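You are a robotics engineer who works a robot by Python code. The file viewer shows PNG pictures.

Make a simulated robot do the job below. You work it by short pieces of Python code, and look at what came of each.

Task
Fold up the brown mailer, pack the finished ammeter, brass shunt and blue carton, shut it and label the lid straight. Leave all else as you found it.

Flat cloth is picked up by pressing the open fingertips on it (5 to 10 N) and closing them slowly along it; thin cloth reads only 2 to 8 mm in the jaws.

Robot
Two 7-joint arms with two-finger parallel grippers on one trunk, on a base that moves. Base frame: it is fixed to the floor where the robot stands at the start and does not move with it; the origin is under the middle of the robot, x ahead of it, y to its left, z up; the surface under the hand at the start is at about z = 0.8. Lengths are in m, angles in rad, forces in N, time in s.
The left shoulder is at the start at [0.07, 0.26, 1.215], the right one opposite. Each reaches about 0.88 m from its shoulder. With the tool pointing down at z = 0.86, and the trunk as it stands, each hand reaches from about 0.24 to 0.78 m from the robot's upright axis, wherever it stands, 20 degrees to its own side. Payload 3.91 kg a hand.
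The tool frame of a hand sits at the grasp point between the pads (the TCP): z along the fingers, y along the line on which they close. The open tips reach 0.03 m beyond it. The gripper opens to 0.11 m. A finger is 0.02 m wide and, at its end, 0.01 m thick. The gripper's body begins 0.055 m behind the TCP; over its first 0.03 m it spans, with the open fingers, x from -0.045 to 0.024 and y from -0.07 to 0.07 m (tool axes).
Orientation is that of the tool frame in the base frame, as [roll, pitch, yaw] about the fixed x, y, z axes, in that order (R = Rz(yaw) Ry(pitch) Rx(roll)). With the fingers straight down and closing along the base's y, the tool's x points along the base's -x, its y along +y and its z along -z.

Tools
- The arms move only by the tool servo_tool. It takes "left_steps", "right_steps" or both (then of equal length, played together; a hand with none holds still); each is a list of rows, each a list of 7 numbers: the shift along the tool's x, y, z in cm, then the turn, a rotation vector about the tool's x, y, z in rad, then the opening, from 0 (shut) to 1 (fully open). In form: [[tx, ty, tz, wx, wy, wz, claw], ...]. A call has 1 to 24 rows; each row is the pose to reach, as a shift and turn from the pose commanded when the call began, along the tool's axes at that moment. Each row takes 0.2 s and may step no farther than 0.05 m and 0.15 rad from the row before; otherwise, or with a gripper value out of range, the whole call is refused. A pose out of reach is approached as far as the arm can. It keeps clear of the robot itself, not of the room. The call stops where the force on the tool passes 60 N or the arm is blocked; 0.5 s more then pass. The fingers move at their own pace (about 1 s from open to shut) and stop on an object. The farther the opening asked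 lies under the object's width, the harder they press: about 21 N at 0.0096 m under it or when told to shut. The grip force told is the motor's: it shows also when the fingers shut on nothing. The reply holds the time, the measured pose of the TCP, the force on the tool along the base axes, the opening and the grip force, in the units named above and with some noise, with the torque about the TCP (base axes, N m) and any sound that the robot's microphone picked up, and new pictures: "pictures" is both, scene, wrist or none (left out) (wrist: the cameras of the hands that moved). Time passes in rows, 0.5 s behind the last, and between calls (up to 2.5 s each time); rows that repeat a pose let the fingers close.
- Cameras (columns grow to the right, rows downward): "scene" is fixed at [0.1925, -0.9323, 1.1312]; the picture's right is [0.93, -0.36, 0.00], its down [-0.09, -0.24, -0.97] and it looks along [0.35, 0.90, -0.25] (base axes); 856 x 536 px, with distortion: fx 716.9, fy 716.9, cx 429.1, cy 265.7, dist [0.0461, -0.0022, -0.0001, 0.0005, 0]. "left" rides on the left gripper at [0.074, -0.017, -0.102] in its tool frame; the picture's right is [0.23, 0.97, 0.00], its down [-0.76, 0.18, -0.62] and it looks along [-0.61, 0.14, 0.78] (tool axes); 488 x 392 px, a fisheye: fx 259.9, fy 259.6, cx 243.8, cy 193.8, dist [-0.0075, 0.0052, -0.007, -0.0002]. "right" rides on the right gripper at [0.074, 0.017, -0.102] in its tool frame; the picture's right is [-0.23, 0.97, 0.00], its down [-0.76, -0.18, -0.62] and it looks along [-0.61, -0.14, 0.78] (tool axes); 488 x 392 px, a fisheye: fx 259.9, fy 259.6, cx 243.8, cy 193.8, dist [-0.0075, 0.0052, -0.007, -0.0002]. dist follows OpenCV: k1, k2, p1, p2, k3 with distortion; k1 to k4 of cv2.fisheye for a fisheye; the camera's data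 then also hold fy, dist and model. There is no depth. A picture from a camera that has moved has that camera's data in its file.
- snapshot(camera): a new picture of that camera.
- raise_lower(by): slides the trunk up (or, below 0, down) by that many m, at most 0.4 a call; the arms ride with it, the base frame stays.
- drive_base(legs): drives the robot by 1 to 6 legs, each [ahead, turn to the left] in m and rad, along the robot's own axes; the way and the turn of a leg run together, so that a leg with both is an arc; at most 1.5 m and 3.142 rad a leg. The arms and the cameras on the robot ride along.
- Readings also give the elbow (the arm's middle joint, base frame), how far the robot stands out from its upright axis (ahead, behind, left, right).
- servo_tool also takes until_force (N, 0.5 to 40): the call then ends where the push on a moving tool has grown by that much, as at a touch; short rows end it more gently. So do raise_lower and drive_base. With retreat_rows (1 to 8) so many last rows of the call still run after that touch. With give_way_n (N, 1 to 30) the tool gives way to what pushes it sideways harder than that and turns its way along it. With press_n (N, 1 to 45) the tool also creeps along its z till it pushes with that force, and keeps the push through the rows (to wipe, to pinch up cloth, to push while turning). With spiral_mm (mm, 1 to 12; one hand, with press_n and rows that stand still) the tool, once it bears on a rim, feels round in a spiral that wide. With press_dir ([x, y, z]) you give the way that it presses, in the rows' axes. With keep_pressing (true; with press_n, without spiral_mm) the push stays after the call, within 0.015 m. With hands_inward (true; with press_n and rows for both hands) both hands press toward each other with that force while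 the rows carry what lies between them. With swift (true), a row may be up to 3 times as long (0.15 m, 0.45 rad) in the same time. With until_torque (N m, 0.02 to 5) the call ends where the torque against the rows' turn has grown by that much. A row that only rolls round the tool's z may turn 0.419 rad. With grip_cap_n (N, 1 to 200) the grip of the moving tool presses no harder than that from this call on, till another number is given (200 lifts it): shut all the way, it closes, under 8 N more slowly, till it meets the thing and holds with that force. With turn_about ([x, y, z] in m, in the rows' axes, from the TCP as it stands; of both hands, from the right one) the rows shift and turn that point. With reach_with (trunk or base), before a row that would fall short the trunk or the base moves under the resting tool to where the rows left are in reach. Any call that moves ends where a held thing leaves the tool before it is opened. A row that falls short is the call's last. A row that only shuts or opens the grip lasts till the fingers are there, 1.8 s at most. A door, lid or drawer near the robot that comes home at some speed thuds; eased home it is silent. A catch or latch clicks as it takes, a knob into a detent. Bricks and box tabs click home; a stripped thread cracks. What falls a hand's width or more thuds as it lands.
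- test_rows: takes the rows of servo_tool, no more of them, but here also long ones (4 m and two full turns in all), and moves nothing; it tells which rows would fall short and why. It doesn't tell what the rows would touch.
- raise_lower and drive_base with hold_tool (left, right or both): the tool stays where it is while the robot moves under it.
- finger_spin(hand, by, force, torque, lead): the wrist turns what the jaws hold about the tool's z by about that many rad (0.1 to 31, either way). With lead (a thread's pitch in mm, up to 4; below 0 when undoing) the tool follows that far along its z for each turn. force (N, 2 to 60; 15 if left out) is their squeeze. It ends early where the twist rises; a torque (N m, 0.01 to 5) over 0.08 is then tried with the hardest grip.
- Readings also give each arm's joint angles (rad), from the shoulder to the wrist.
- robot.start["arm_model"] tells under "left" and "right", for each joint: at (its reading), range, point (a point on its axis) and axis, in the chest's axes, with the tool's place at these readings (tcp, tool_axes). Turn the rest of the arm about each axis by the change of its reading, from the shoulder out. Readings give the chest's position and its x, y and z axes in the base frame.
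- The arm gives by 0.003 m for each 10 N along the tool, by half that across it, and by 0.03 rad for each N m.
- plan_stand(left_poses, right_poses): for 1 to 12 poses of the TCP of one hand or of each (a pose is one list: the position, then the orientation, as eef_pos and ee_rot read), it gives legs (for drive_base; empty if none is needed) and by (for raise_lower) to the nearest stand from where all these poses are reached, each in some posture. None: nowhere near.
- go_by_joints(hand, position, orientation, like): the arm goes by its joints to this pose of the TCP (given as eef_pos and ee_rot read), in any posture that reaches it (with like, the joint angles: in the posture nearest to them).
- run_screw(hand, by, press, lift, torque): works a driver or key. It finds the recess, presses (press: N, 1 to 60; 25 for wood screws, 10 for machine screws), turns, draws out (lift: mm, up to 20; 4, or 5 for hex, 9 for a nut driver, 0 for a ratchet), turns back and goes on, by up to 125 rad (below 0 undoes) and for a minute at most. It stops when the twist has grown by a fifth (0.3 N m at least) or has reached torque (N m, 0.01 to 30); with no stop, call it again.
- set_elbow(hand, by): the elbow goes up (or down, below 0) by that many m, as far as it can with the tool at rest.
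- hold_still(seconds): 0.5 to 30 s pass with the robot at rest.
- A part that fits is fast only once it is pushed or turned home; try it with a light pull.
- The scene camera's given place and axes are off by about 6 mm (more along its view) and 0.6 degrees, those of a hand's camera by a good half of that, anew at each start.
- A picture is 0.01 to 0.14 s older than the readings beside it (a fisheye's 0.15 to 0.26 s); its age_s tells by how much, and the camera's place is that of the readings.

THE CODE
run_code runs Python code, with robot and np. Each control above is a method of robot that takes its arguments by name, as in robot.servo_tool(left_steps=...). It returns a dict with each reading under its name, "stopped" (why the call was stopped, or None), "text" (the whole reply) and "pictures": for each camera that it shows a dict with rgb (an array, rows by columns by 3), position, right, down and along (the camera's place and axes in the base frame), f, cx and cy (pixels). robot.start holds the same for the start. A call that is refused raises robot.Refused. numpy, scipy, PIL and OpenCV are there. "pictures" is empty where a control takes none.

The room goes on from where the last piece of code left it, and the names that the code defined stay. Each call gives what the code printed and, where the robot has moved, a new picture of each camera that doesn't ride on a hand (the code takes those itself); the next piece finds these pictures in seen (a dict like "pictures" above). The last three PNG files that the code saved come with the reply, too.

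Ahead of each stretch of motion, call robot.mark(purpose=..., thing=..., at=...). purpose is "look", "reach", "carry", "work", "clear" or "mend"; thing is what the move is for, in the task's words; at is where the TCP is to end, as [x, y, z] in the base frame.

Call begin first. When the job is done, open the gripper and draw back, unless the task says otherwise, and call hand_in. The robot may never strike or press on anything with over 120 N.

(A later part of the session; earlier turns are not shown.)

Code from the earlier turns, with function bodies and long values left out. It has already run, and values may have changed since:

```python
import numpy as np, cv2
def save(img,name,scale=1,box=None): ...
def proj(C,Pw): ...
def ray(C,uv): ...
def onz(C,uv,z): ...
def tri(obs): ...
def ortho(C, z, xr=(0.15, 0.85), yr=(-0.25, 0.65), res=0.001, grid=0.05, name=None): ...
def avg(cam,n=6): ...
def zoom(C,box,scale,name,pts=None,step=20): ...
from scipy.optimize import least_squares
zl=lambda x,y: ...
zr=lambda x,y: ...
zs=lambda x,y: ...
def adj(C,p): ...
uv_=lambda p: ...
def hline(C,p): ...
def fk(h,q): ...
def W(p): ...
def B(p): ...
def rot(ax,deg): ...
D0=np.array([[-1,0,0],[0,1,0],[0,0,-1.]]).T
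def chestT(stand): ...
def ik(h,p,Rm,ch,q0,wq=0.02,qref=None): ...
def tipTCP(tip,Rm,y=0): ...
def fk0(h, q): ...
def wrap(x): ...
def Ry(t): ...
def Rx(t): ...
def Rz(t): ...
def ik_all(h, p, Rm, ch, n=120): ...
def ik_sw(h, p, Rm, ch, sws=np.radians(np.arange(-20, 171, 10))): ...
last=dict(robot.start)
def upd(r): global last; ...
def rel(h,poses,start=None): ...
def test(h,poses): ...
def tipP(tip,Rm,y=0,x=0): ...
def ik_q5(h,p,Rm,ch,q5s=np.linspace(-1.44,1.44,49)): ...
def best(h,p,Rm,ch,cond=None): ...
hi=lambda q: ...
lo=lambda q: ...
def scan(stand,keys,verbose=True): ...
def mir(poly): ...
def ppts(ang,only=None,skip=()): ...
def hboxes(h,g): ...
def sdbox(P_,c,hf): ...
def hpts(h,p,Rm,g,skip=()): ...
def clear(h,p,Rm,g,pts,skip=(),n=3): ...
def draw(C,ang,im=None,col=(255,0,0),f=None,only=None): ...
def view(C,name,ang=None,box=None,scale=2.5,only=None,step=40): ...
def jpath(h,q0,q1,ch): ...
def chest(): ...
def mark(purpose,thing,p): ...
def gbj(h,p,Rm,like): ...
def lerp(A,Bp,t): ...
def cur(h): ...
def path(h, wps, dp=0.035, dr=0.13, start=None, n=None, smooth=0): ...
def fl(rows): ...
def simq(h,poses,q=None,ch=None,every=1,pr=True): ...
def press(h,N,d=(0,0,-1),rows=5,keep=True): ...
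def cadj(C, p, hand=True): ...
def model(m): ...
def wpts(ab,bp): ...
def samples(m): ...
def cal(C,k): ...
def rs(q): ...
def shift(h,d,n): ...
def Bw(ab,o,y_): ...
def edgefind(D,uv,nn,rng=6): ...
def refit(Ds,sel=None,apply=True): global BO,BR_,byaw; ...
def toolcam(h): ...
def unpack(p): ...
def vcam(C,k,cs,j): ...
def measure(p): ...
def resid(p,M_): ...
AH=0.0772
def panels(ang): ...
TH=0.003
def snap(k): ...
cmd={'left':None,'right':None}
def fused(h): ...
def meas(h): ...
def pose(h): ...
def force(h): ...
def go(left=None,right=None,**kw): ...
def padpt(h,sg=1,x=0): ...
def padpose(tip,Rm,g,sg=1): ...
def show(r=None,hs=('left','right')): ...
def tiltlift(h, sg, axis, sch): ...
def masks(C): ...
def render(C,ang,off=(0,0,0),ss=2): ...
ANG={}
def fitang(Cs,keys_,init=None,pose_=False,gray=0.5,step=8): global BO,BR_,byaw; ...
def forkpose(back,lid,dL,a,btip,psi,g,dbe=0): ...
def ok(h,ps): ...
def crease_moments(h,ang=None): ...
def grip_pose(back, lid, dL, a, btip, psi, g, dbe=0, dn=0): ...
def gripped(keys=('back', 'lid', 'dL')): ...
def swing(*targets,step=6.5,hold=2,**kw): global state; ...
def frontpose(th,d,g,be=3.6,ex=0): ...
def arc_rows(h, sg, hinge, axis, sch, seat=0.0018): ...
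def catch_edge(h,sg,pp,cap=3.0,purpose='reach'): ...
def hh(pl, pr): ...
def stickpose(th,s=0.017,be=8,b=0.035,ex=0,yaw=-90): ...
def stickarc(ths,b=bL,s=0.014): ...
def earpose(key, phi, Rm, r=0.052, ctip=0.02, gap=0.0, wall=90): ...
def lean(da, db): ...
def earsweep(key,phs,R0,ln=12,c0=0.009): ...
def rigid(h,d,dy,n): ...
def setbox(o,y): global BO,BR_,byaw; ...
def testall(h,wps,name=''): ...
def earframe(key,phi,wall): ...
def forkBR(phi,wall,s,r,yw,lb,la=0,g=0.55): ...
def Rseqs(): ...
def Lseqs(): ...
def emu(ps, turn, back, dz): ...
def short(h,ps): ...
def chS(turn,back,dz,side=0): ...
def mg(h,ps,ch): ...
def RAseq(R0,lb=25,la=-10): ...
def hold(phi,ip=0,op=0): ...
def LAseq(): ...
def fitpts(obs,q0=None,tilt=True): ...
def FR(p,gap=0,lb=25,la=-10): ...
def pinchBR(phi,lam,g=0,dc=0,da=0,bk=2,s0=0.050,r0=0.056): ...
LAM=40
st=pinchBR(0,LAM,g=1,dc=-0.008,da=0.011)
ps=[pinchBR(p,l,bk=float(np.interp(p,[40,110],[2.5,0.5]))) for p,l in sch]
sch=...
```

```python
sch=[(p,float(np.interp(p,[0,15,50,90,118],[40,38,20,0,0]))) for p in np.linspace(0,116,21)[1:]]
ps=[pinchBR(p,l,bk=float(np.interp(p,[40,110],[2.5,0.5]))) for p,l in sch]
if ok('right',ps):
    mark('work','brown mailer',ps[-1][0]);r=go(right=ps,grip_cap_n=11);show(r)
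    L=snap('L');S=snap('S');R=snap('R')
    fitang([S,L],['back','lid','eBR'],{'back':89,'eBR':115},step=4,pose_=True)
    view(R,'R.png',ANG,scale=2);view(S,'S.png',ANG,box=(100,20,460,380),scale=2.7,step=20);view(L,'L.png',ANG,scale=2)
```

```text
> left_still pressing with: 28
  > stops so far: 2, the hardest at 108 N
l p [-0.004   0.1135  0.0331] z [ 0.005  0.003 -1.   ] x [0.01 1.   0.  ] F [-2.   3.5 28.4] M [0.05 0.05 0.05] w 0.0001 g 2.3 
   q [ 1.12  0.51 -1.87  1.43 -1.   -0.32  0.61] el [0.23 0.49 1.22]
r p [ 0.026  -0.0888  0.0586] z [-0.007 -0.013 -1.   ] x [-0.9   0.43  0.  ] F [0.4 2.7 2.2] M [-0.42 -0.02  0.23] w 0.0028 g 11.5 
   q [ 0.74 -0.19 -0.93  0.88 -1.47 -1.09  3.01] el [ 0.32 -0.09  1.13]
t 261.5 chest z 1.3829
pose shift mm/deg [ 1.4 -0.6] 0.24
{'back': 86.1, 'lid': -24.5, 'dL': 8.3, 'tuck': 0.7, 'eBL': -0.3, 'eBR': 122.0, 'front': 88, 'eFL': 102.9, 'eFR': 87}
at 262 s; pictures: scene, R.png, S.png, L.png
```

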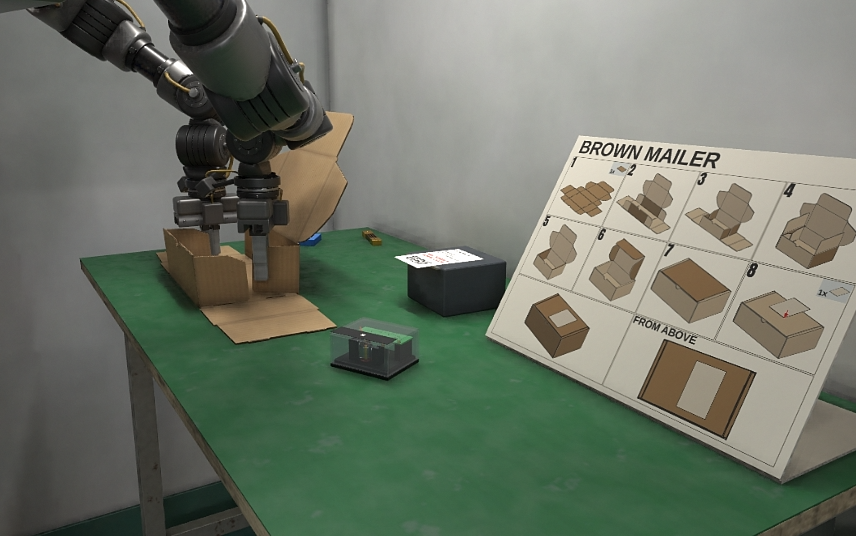

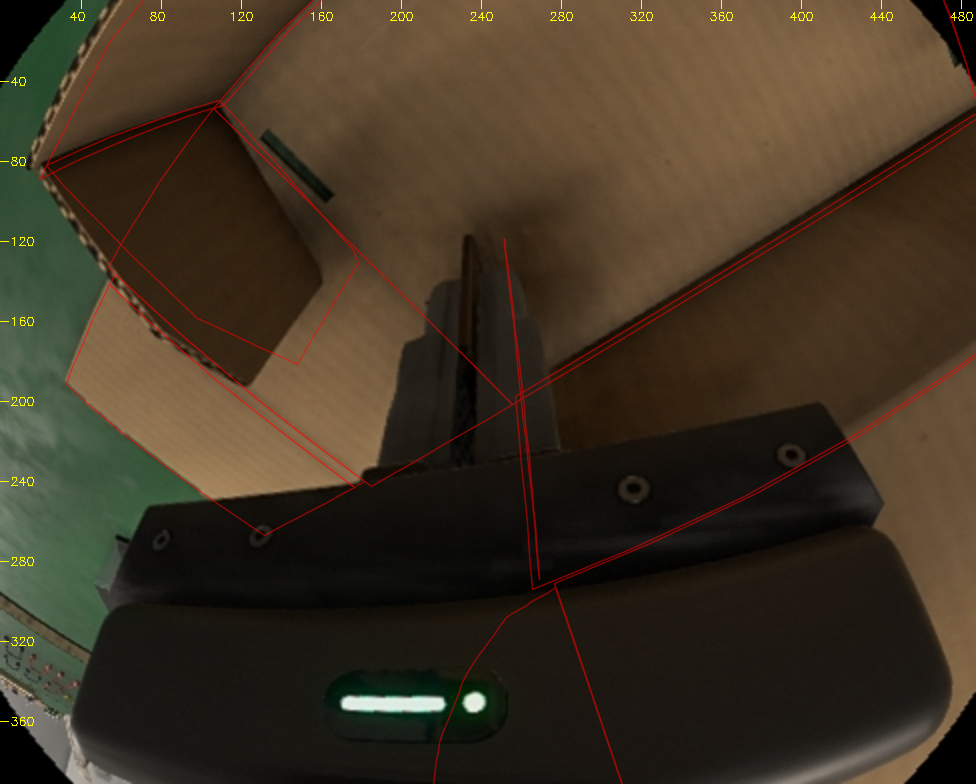

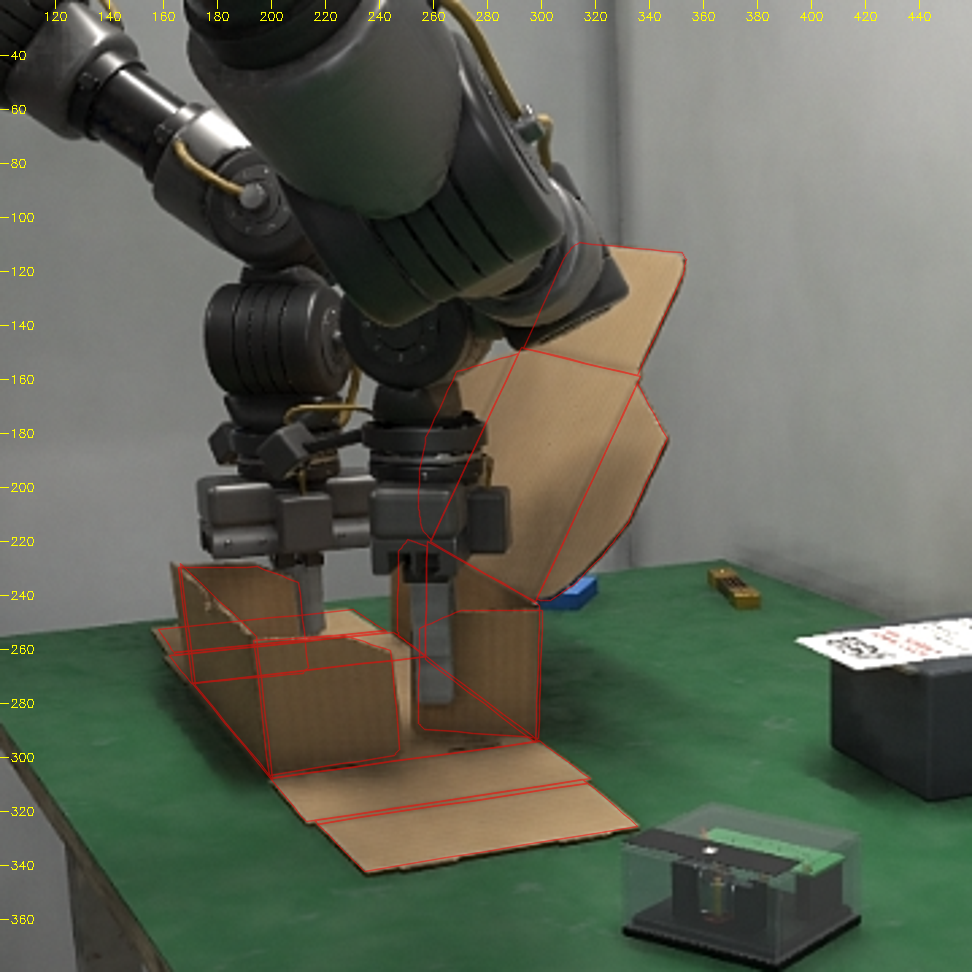

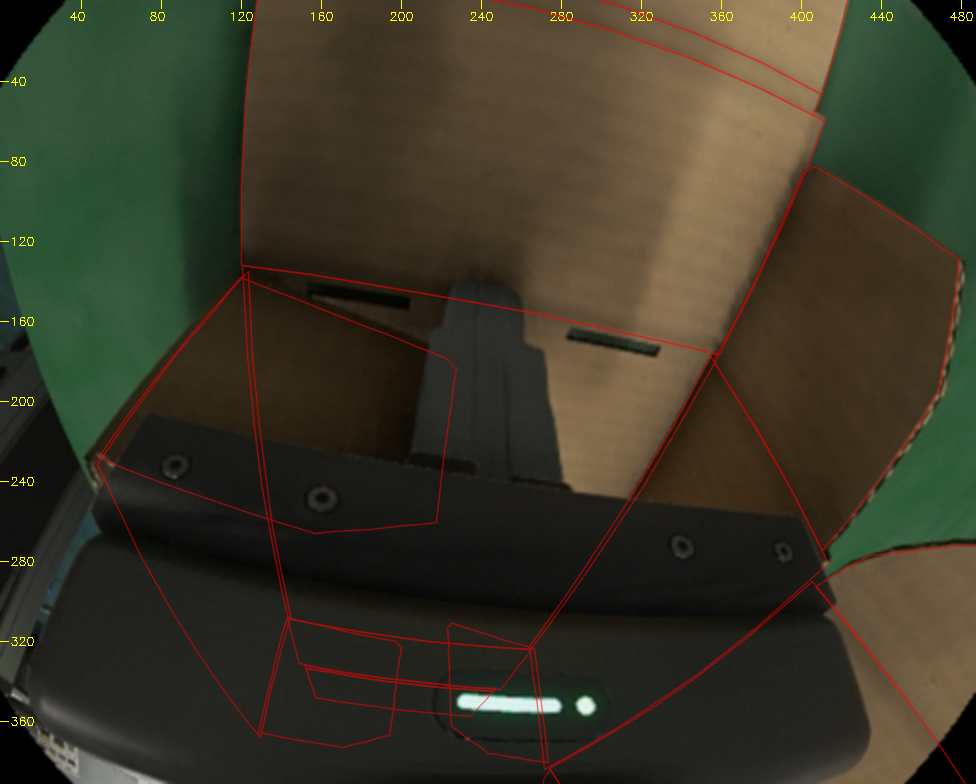

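```python
cmd['right']=None;c=cur('right');hg=np.array([AH,0,TH/2])
def about(c,pt,Rp,Ro=None): return (pt+Rp@(c[0]-pt),(Rp if Ro is None else Ro)@c[1],c[2])
ps=[about(c,hg,rot('b',-4.5*s)) for s in(.5,1)]
print(short('right',ps+[(ps[-1][0]+[0,0,-0.008],ps[-1][1],0)]))
if ok('right',ps):
    mark('work','brown mailer',ps[-1][0]);r=go(right=ps,grip_cap_n=200);show(r,['right'])
    r=press('right',18,rows=5);show(r)
    L=snap('L');S=snap('S');R=snap('R');ANG.update(eBR=115,eFR=74)
    fitang([S,L],['back','lid'],{'back':89},step=3)
    view(R,'R.png',ANG,scale=2);view(S,'S.png',ANG,box=(100,20,460,380),scale=2.7,step=20);view(L,'L.png',ANG,scale=2)
```

```text
ok
  > left_still pressing with: 28
  > stops so far: 2, the hardest at 108 N
r p [ 0.0204 -0.0877  0.0541] z [ 0.073 -0.016 -0.997] x [-0.89  0.44 -0.07] F [-0.3  3.6  2.6] M [-0.51 -0.07  0.2 ] w 0.0024 g 21.2 
   q [ 0.68 -0.18 -0.92  0.96 -1.44 -1.21  3.  ] el [ 0.3  -0.1   1.11]
t 262.3 chest z 1.383
  > left_still pressing with: 28
  > right_still pressing with: 18
  > stops so far: 2, the hardest at 108 N
l p [-0.0051  0.1144  0.0328] z [ 0.007  0.004 -1.   ] x [0.02 1.   0.  ] F [-2.4  3.3 27.9] M [0.02 0.13 0.02] w 0.0001 g 2.2 
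   q [ 1.12  0.51 -1.87  1.43 -0.99 -0.32  0.61] el [0.23 0.49 1.23]
r p [ 0.0203 -0.0877  0.0539] z [ 0.077 -0.015 -0.997] x [-0.9   0.44 -0.08] F [-2.  -1.1 19. ] M [-0.55  0.03  0.08] w 0.0024 g 20.9 
   q [ 0.68 -0.18 -0.92  0.96 -1.42 -1.21  2.99] el [ 0.3  -0.1   1.11]
t 263.4 chest z 1.3826
{'back': 91.8, 'lid': -25.9, 'dL': 8.3, 'tuck': 0.7, 'eBL': -0.3, 'eBR': 115, 'front': 88, 'eFL': 102.9, 'eFR': 74}
at 263 s; pictures: scene, R.png, S.png, L.png
```

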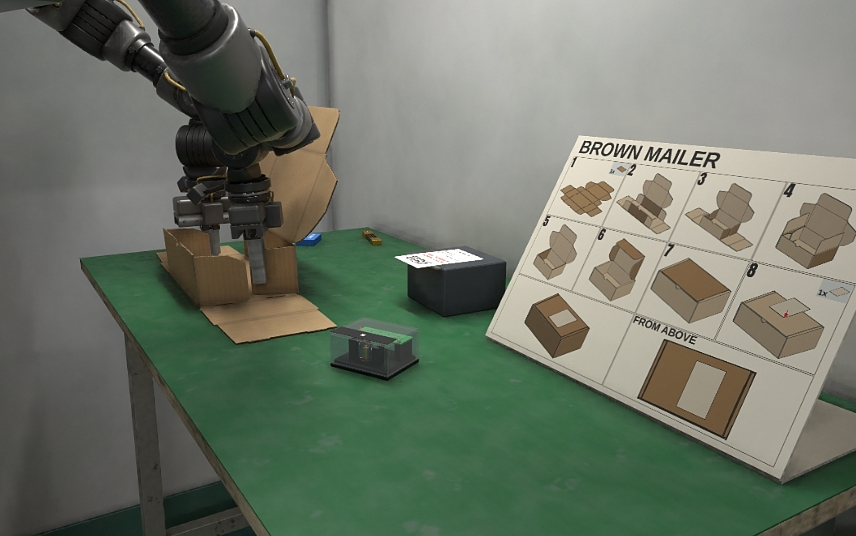

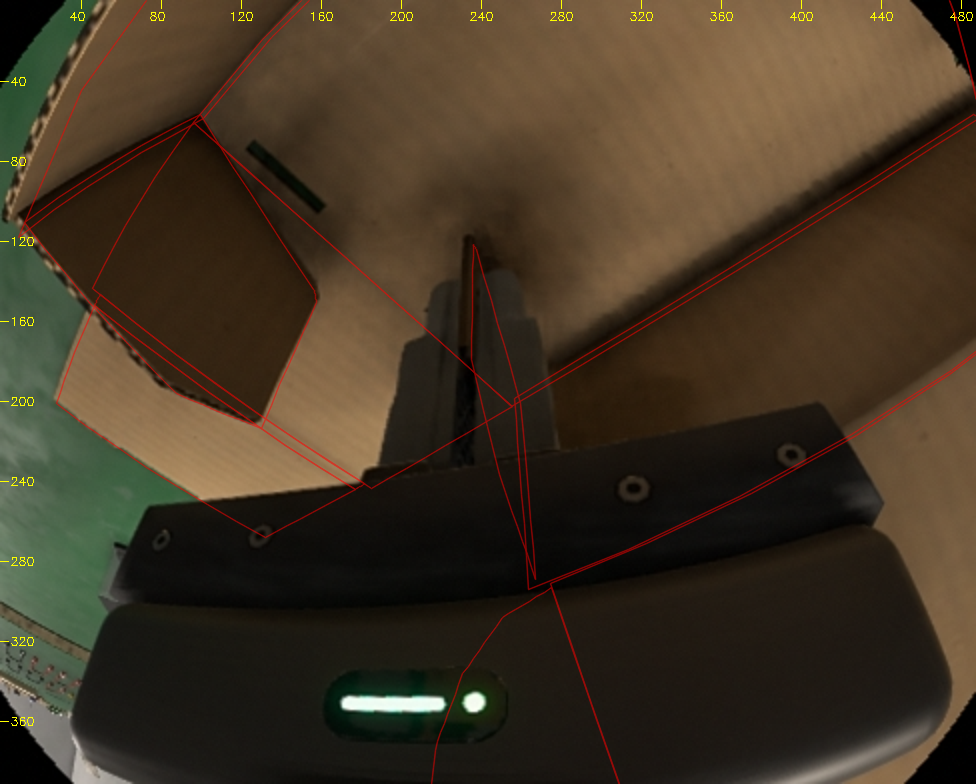

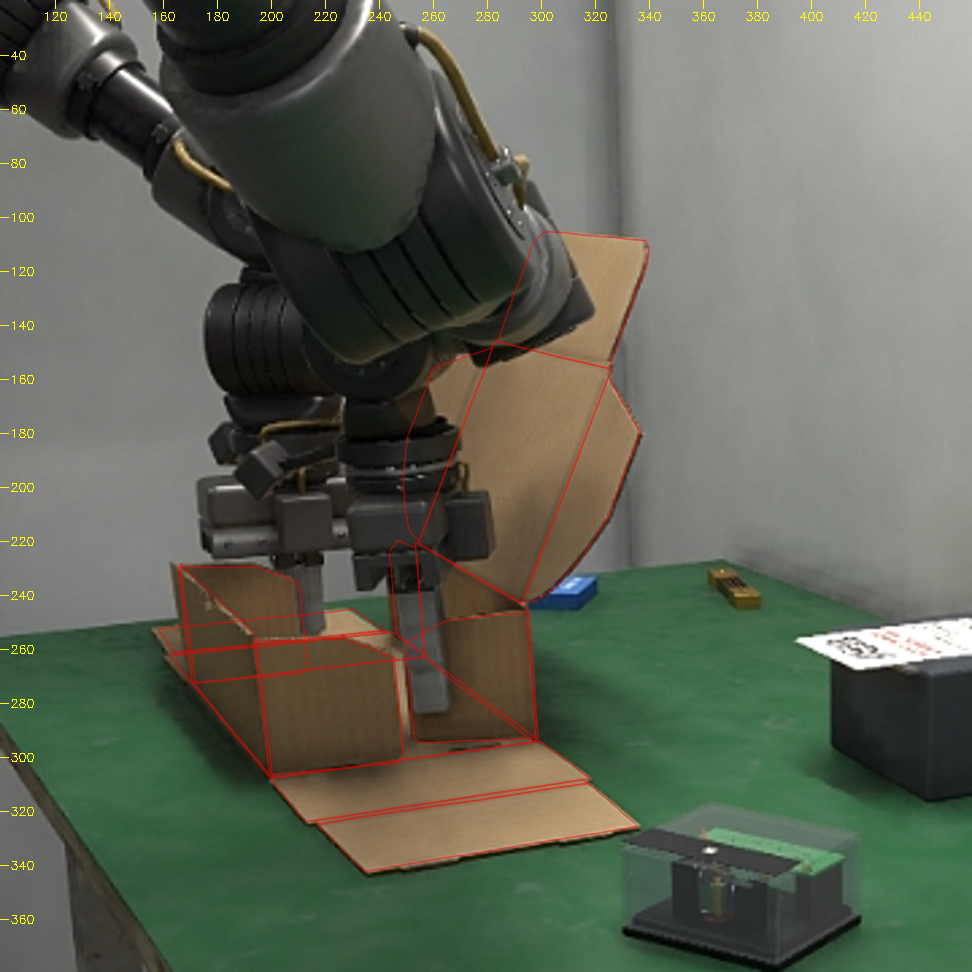

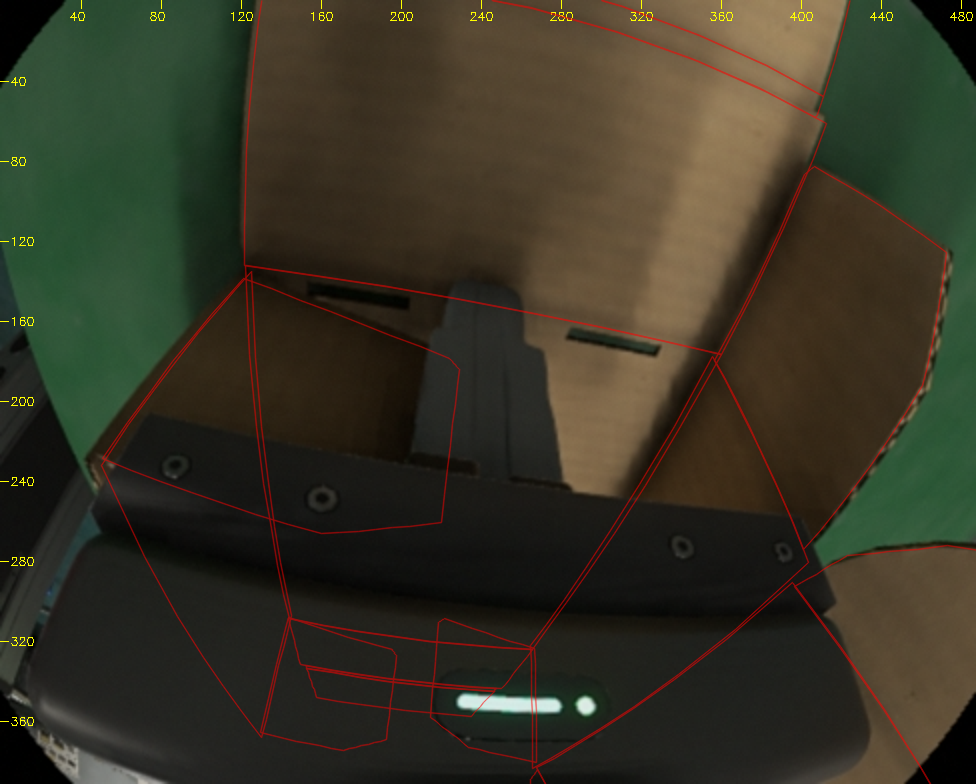

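```python
def BL(p,gap=0):
    xs=[0,45,90,137];la=np.interp(p,xs,[-14,-12,-12,-14]);lb=np.interp(p,xs,[30,25,16,8]);yw=np.interp(p,xs,[-70,-55,-30,0])
    return earpose('eBL',p,lean(la,lb)@rot('c',yw)@D0,r=0.056,ctip=0.024,gap=gap)
cmd['left']=None;c=cur('left');b0=BL(0,0.014);Rm=b0[1]
wp=[(c[0]+[0.004,0.02,0.016],c[1],0),(tipP([0.045,0.215,0.026],lerp(c,b0,0.8)[1]),lerp(c,b0,0.8)[1],0),(tipP([0.108,0.218,0.025],Rm),Rm,0),b0]
ps=path('left',wp,dp=0.03,smooth=1)
A0={**ANG,'eFL':92}
print(len(ps),[clear('left',*q,ppts(A0),n=1)[0] for q in ps])
phs=[8,22,37,52,68,84,100,114,126,137];sw=[BL(p) for p in phs]
for p,q in zip(phs,sw):
    act=next((x for x in range(p-10,p+40) if clear('left',*q,ppts({**A0,'eBL':x},only=['eBL']),n=1)[0][0]>0 and x>p-3),None)
    print(p,act,clear('left',*q,ppts(A0,skip=['eBL']),n=2),hh(q,cur('right')))
print(short('left',ps+sw));simq('left',ps+sw,every=4);
```

```text
8 [(0.0044, 'body', 'dL'), (-0.0016, 'body', 'dL'), (0.014, 'body', 'dL'), (0.017, 'tip-', 'sL'), (0.0174, 'tip-', 'iL'), (0.0169, 'tip-', 'iL'), (0.0175, 'fin-', 'eBL'), (0.0038, 'fin-', 'eBL')]
8 14 [(0.0116, 'aux', 'dL'), (0.0155, 'tip-', 'oL')] (0.1808, 'R:body', 'L:body')
22 25 [(0.0149, 'aux', 'dL'), (0.0158, 'tip+', 'oL')] (0.1758, 'R:body', 'L:body')
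37 37 [(0.0159, 'tip+', 'oL'), (0.0164, 'tip-', 'oL')] (0.1672, 'R:body', 'L:body')
52 50 [(0.016, 'tip+', 'oL'), (0.0168, 'tip-', 'oL')] (0.1531, 'R:cam', 'L:body')
68 66 [(0.0161, 'tip+', 'oL'), (0.0174, 'tip-', 'oL')] (0.1327, 'R:cam', 'L:body')
84 82 [(0.0166, 'tip+', 'oL'), (0.0179, 'tip-', 'oL')] (0.1121, 'R:body', 'L:body')
100 98 [(0.0054, 'fin-', 'eFL'), (0.0102, 'tip-', 'eFL')] (0.0887, 'R:body', 'L:body')
114 112 [(0.0019, 'fin-', 'eFL'), (0.0072, 'tip-', 'eFL')] (0.0682, 'R:body', 'L:body')
126 124 [(0.0066, 'fin+', 'eFL'), (0.0089, 'fin-', 'eFL')] (0.0521, 'R:body', 'L:body')
137 135 [(0.0106, 'fin+', 'eFL'), (0.0173, 'tip+', 'base')] (0.0408, 'R:body', 'L:body')
ok
   3 e0.000 [ 1.09  0.71 -1.74  1.16 -0.79  0.17  0.39] el [0.17 0.54 1.24]
   7 e0.000 [ 1.05  0.53 -1.67  0.77 -0.74  0.47  0.39] el [0.21 0.49 1.21]
   11 e0.000 [ 0.95  0.72 -1.51  1.22 -0.81  0.08  0.8 ] el [0.15 0.54 1.21]
   15 e0.000 [ 0.85  0.7  -1.39  1.53 -0.9  -0.4   1.6 ] el [0.14 0.53 1.18]
   17 e0.000 [ 0.83  0.64 -1.35  1.55 -0.95 -0.54  1.9 ] el [0.15 0.51 1.17]
at 263 s; pictures: scene
```

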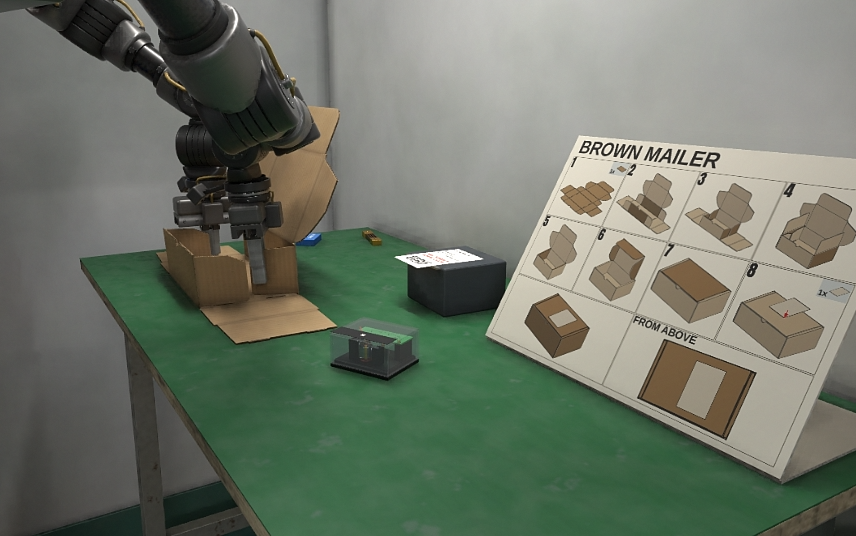

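```python
def BL(p,gap=0):
    xs=[0,45,90,137];la=np.interp(p,xs,[-14,-12,-12,-14]);lb=np.interp(p,xs,[30,25,16,8]);yw=np.interp(p,xs,[-70,-55,-30,0])
    return earpose('eBL',p,lean(la,lb)@rot('c',yw)@D0,r=float(np.interp(p,[40,85],[0.057,0.051])),ctip=0.024,gap=gap)
b0=BL(0,0.016);Rm=b0[1]
wp=[(c[0]+[-0.008,0.03,0.02],lerp(c,b0,0.15)[1],0),(tipP([0.0,0.195,0.026],lerp(c,b0,0.6)[1]),lerp(c,b0,0.6)[1],0),(tipP([0.06,0.222,0.025],Rm),Rm,0),(tipP([0.11,0.215,0.025],Rm),Rm,0),b0]
ps=path('left',wp,dp=0.028,smooth=1)
cl=[clear('left',*q,ppts(A0),n=1)[0] for q in ps];print(cl)
if min(x[0] for x in cl[1:])>0.002 and ok('left',ps):
    mark('reach','brown mailer',ps[-1][0]);r=go(left=ps);show(r)
    L=snap('L');S=snap('S');R=snap('R')
    fitang([S,L],['back','lid','eFL','front'],{'eFL':90},step=3,pose_=True)
    view(S,'S.png',ANG,box=(100,20,460,380),scale=2.7,step=20);view(L,'L.png',ANG,scale=2)
```

```text
[(0.0115, 'tip-', 'eFL'), (0.0189, 'tip-', 'oL'), (0.0189, 'tip-', 'oL'), (0.0183, 'tip-', 'iL'), (0.0172, 'tip-', 'iL'), (0.0164, 'tip-', 'iL'), (0.0177, 'tip-', 'iL'), (0.0183, 'fin-', 'eBL'), (0.0056, 'aux', 'dL')]
  > right_still pressing with: 18
  > stops so far: 2, the hardest at 108 N
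l p [0.1017 0.1863 0.0356] z [ 0.227 -0.497 -0.838] x [-0.28  0.79 -0.54] F [-0.4  0.2  0. ] M [0.01 0.02 0.02] w 0.0001 g 2.8 
   q [ 1.03  0.49 -1.7   0.69 -0.73  0.51  0.37] el [0.22 0.48 1.2 ]
r p [ 0.0208 -0.0873  0.0523] z [ 0.069 -0.012 -0.998] x [-0.89  0.44 -0.07] F [-2.9 -2.2 18.9] M [-0.38  0.15 -0.03] w 0.0024 g 21.4 
   q [ 0.68 -0.18 -0.92  0.96 -1.43 -1.21  3.  ] el [ 0.3  -0.1   1.11]
t 266.4 chest z 1.3829
pose shift mm/deg [1.  0.6] -0.15
{'back': 91.5, 'lid': -25.3, 'dL': 8.3, 'tuck': 0.7, 'eBL': -0.3, 'eBR': 115, 'front': 84.7, 'eFL': 91.4, 'eFR': 74}
at 266 s; pictures: scene, S.png, L.png
```

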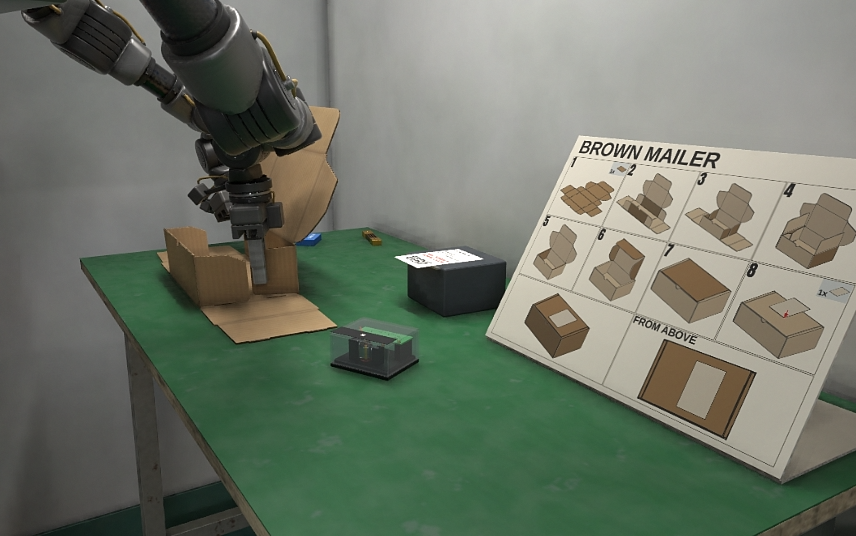

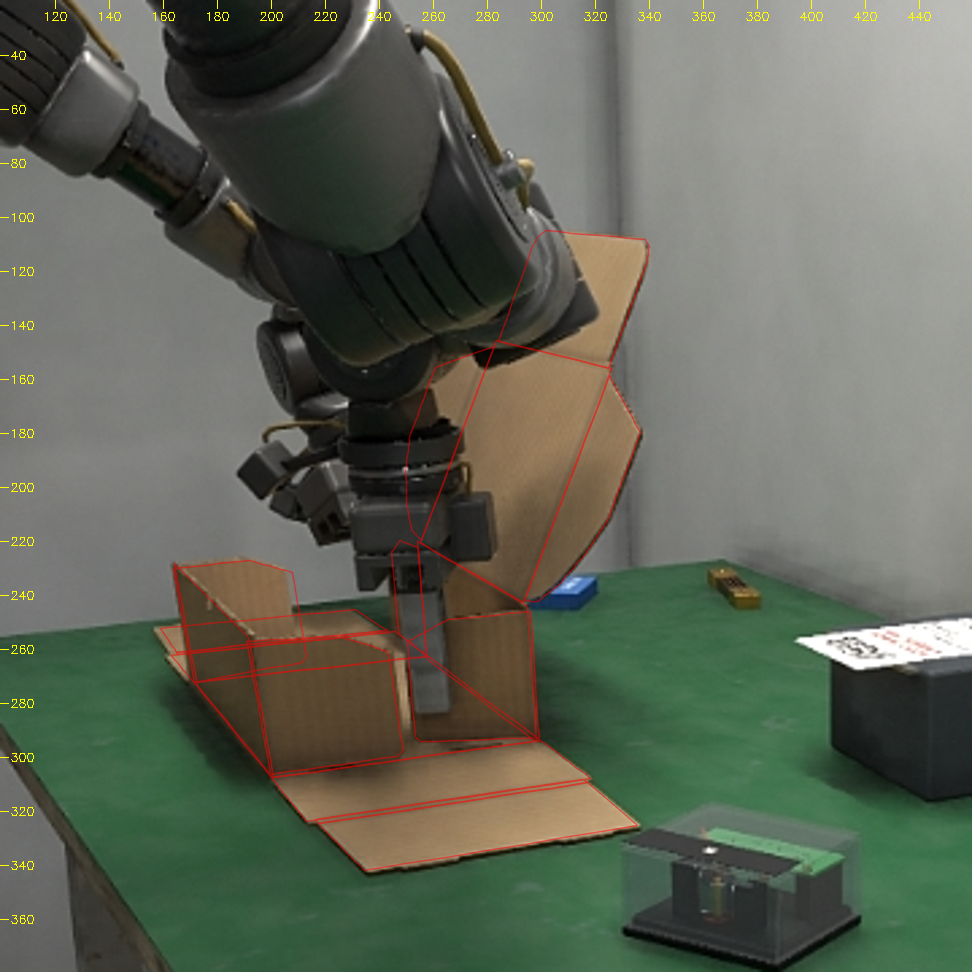

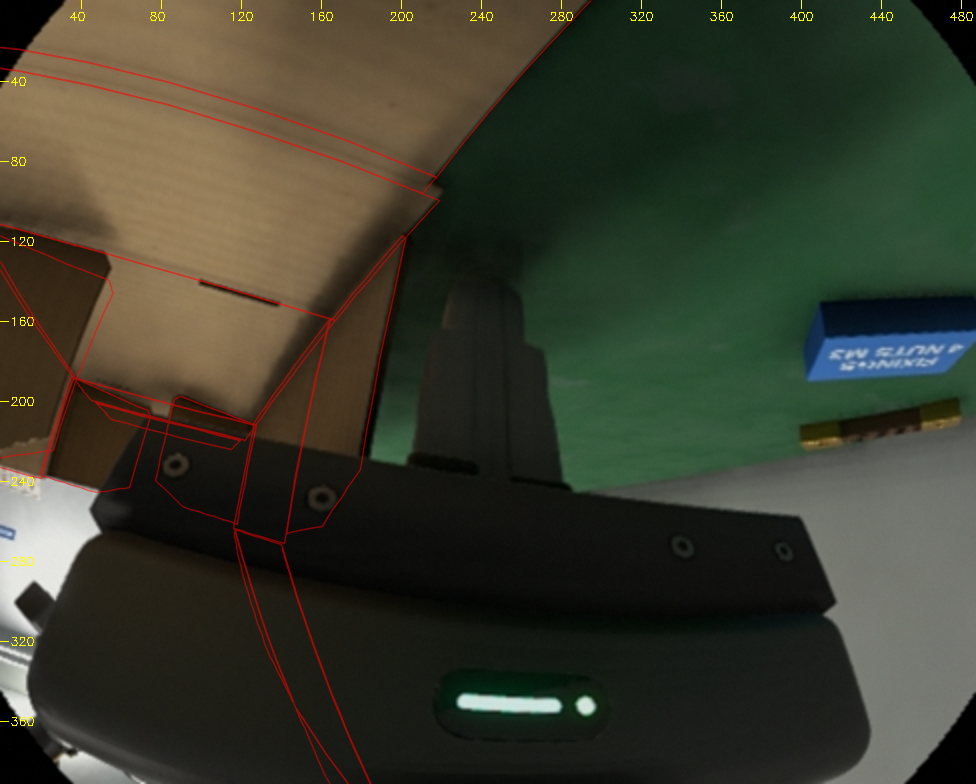

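```python
phs=[0,12,25,39,54,70,86,102,117,130,140,147];sw=[BL(p) for p in phs]
print(clear('left',*sw[-1],ppts(ANG,skip=['eBL']),n=2),hh(sw[-1],cur('right')))
if ok('left',sw):
    mark('work','brown mailer',sw[-1][0]);r=go(left=sw);show(r);t0=last['clock']
    L=snap('L');S=snap('S');R=snap('R')
    fitang([S,L],['eBL','eFL','front'],{'eBL':143},step=3,pose_=True)
    view(S,'S.png',ANG,box=(100,20,460,380),scale=2.7,step=20);view(L,'L.png',ANG,scale=2)
```

```text
[(0.0175, 'tip+', 'base'), (0.0187, 'tip-', 'base')] (0.0365, 'R:body', 'L:body')
Traceback (most recent call last):
  File "code112", line 5, in <module>
    mark('work','brown mailer',sw[-1][0]);r=go(left=sw);show(r);t0=last['clock']
                                            ~~^^^^^^^^^
  File "code26", line 51, in go
    r=upd(robot.servo_tool(**a,pictures='none',**kw))
          ~~~~~~~~~~~~~~~~^^^^^^^^^^^^^^^^^^^^^^^^^^
Refused: row 6 steps farther than a row can; nothing moved
at 266 s; pictures: scene
```

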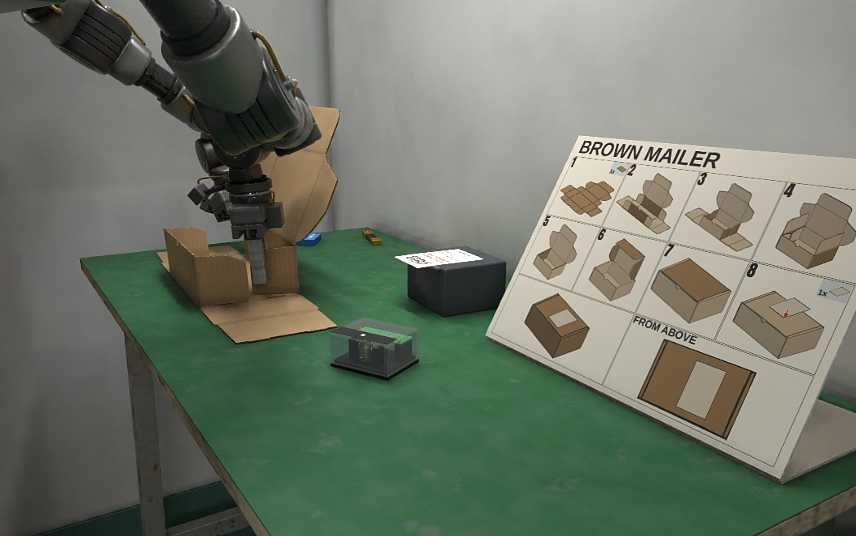

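```python
sw=path('left',[BL(p) for p in phs],dp=0.016,dr=0.125);print(len(sw))
if ok('left',sw):
    mark('work','brown mailer',sw[-1][0]);r=go(left=sw);show(r);t0=last['clock']
    L=snap('L');S=snap('S');R=snap('R')
    fitang([S,L],['eBL','eFL','front'],{'eBL':143},step=3,pose_=True)
    view(S,'S.png',ANG,box=(100,20,460,380),scale=2.7,step=20);view(L,'L.png',ANG,scale=2)
```

```text
13
  > right_still pressing with: 18
  > stops so far: 2, the hardest at 108 N
l p [0.0296 0.084  0.0529] z [ 0.238 -0.134 -0.962] x [-0.97 -0.01 -0.24] F [-0.4 -0.1  0. ] M [ 0.06 -0.04  0.01] w 0.0001 g 2.3 
   q [ 0.86  0.61 -1.39  1.53 -0.95 -0.53  1.92] el [0.17 0.51 1.17]
r p [ 0.0229 -0.0893  0.0506] z [ 0.071 -0.011 -0.997] x [-0.89  0.45 -0.07] F [ 2.1 -6.9 16.7] M [-0.28  0.16 -0.29] w 0.0028 g 21.3 
   q [ 0.68 -0.18 -0.92  0.96 -1.42 -1.21  2.99] el [ 0.3 -0.1  1.1]
t 269.5 chest z 1.3824
pose shift mm/deg [ 1.  -2.9] 1.11
{'back': 91.5, 'lid': -25.3, 'dL': 8.3, 'tuck': 0.7, 'eBL': 141.7, 'eBR': 115, 'front': 85.0, 'eFL': 93.7, 'eFR': 74}
at 270 s; pictures: scene, S.png, L.png
```

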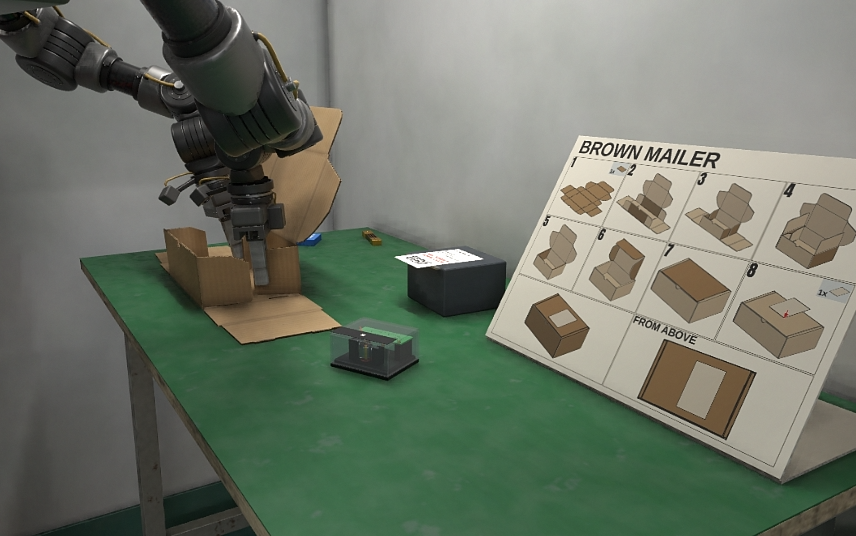

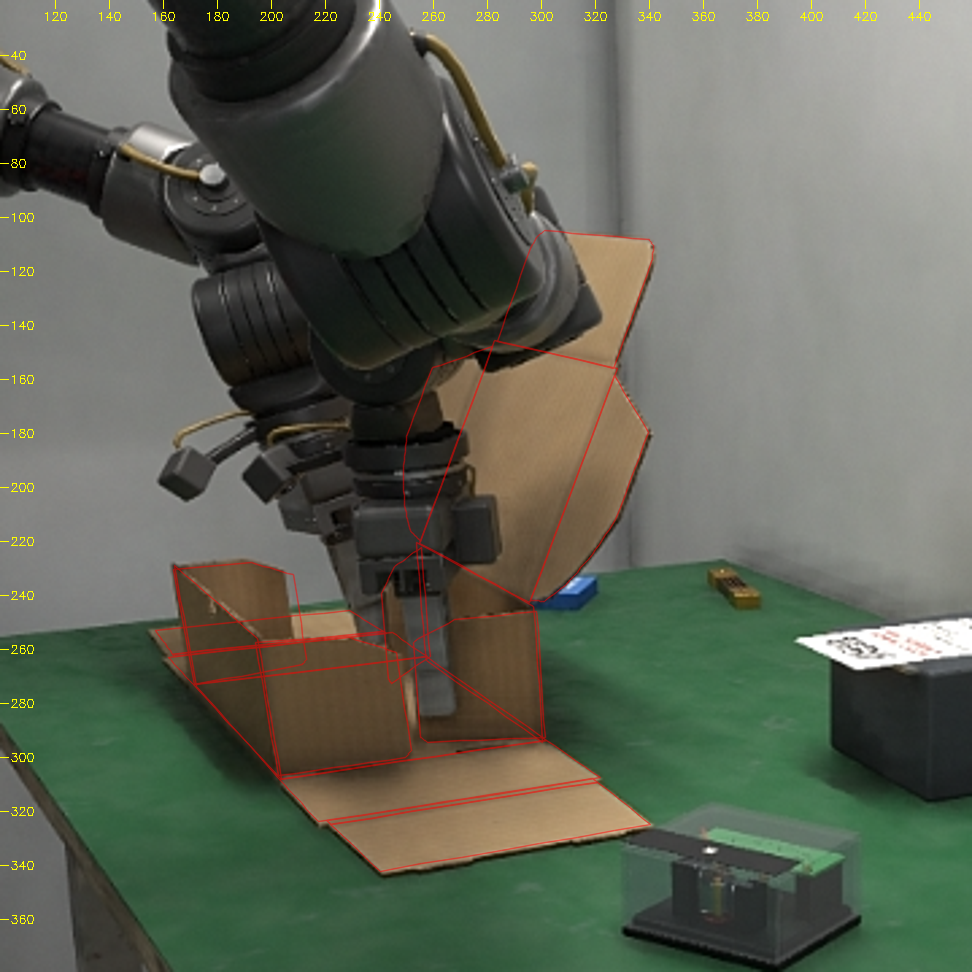

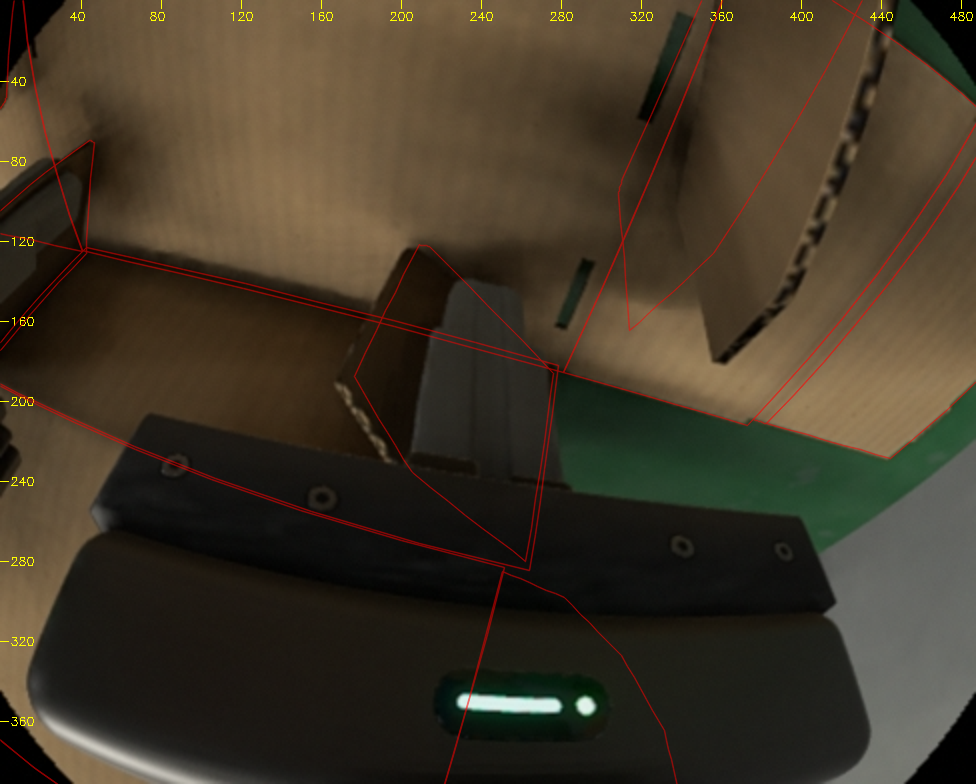

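```python
def fitpx(key,obs,keys=None):
    # obs: (picture, index of the panel's corner, pixel)
    keys=keys or [key]
    def f(x):
        P,T=panels({**ANG,**dict(zip(keys,x))})[key]
        return np.concatenate([proj(C,W((T@np.r_[P[i],TH/2,1])[:3])[None])[0]-px for C,i,px in obs])
    so=least_squares(f,[ANG.get(k,0) for k in keys]);ANG.update(zip(keys,so.x.round(1).tolist()));print(dict(zip(keys,so.x.round(1))),so.fun.round(1))
fitpx('eFL',[(L,2,(340,100)),(L,3,(359,180))],['eFL','front'])
aP=0.035
def sideL(tipb,tipc,be,g=0,a=aP,corner=0.009):
    # the inner finger's tip corner at (b,c); body leaning outward by be
    Rm=rot('a',-be)@D0;y=Rm[:,1]*np.sign(Rm[1,1])
    return (np.array([a,tipb,tipc])+y*(0.055*g+corner)-0.03*Rm[:,2],Rm,g)
rdy=sideL(0.305,0.0115,20)
back=[BL(p) for p in(130,112,94,76)]
ps=path('left',back+[(np.array([0.03,0.22,0.06]),rdy[1],0),(rdy[0]+[0,-0.005,0.022],rdy[1],0),rdy],dp=0.024,dr=0.125,smooth=1)
print(len(ps),[clear('left',*q,ppts(ANG,skip=['eBL']),n=1)[0] for q in ps],hpts('left',*rdy)[:,2].min())
if ok('left',ps):
    upd(robot.hold_still(seconds=3.0))
    mark('reach','brown mailer',ps[-1][0]);r=go(left=ps);show(r)
    L=snap('L');S=snap('S');R=snap('R');ANG['eBL']=90
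    view(S,'S.png',ANG,box=(100,100,400,380),scale=3.3,step=20);view(L,'L.png',ANG,scale=2);view(R,'R.png',ANG,scale=2)
```

```text
{'eFL': np.float64(78.9), 'front': np.float64(89.3)} [ 2.1  3.3 -1.5 -2.7]
15 [(0.013, 'fin+', 'eFL'), (0.0105, 'fin+', 'eFL'), (0.0073, 'fin-', 'eFL'), (0.0053, 'fin-', 'eFL'), (0.015, 'fin-', 'eFL'), (0.0178, 'tip+', 'oL'), (0.019, 'tip+', 'oL'), (0.0206, 'tip+', 'oL'), (0.0221, 'tip+', 'oL'), (0.0237, 'tip+', 'iL'), (0.025, 'tip+', 'iL'), (0.0247, 'tip+', 'iL'), (0.0245, 'tip+', 'iL'), (0.0271, 'tip-', 'iL'), (0.0175, 'tip-', 'iL')] 0.005001617276812295
  > right_still pressing with: 18
  > stops so far: 2, the hardest at 108 N
l p [0.0343 0.3237 0.0365] z [ 0.006 -0.346 -0.938] x [-1. -0. -0.] F [0.2 0.7 0. ] M [ 0.02 -0.    0.  ] w 0.0001 g 2.2 
   q [ 1.08  0.42 -2.23  0.27 -0.75  0.94  1.61] el [0.23 0.46 1.2 ]
r p [ 0.0193 -0.0849  0.0509] z [ 0.069 -0.012 -0.998] x [-0.88  0.46 -0.07] F [ 0.2 -4.1 16.8] M [-0.39  0.12 -0.2 ] w 0.0025 g 21.6 
   q [ 0.68 -0.18 -0.92  0.96 -1.41 -1.21  2.98] el [ 0.3  -0.1   1.11]
t 276.0 chest z 1.3831
at 276 s; pictures: scene, S.png, L.png, R.png
```

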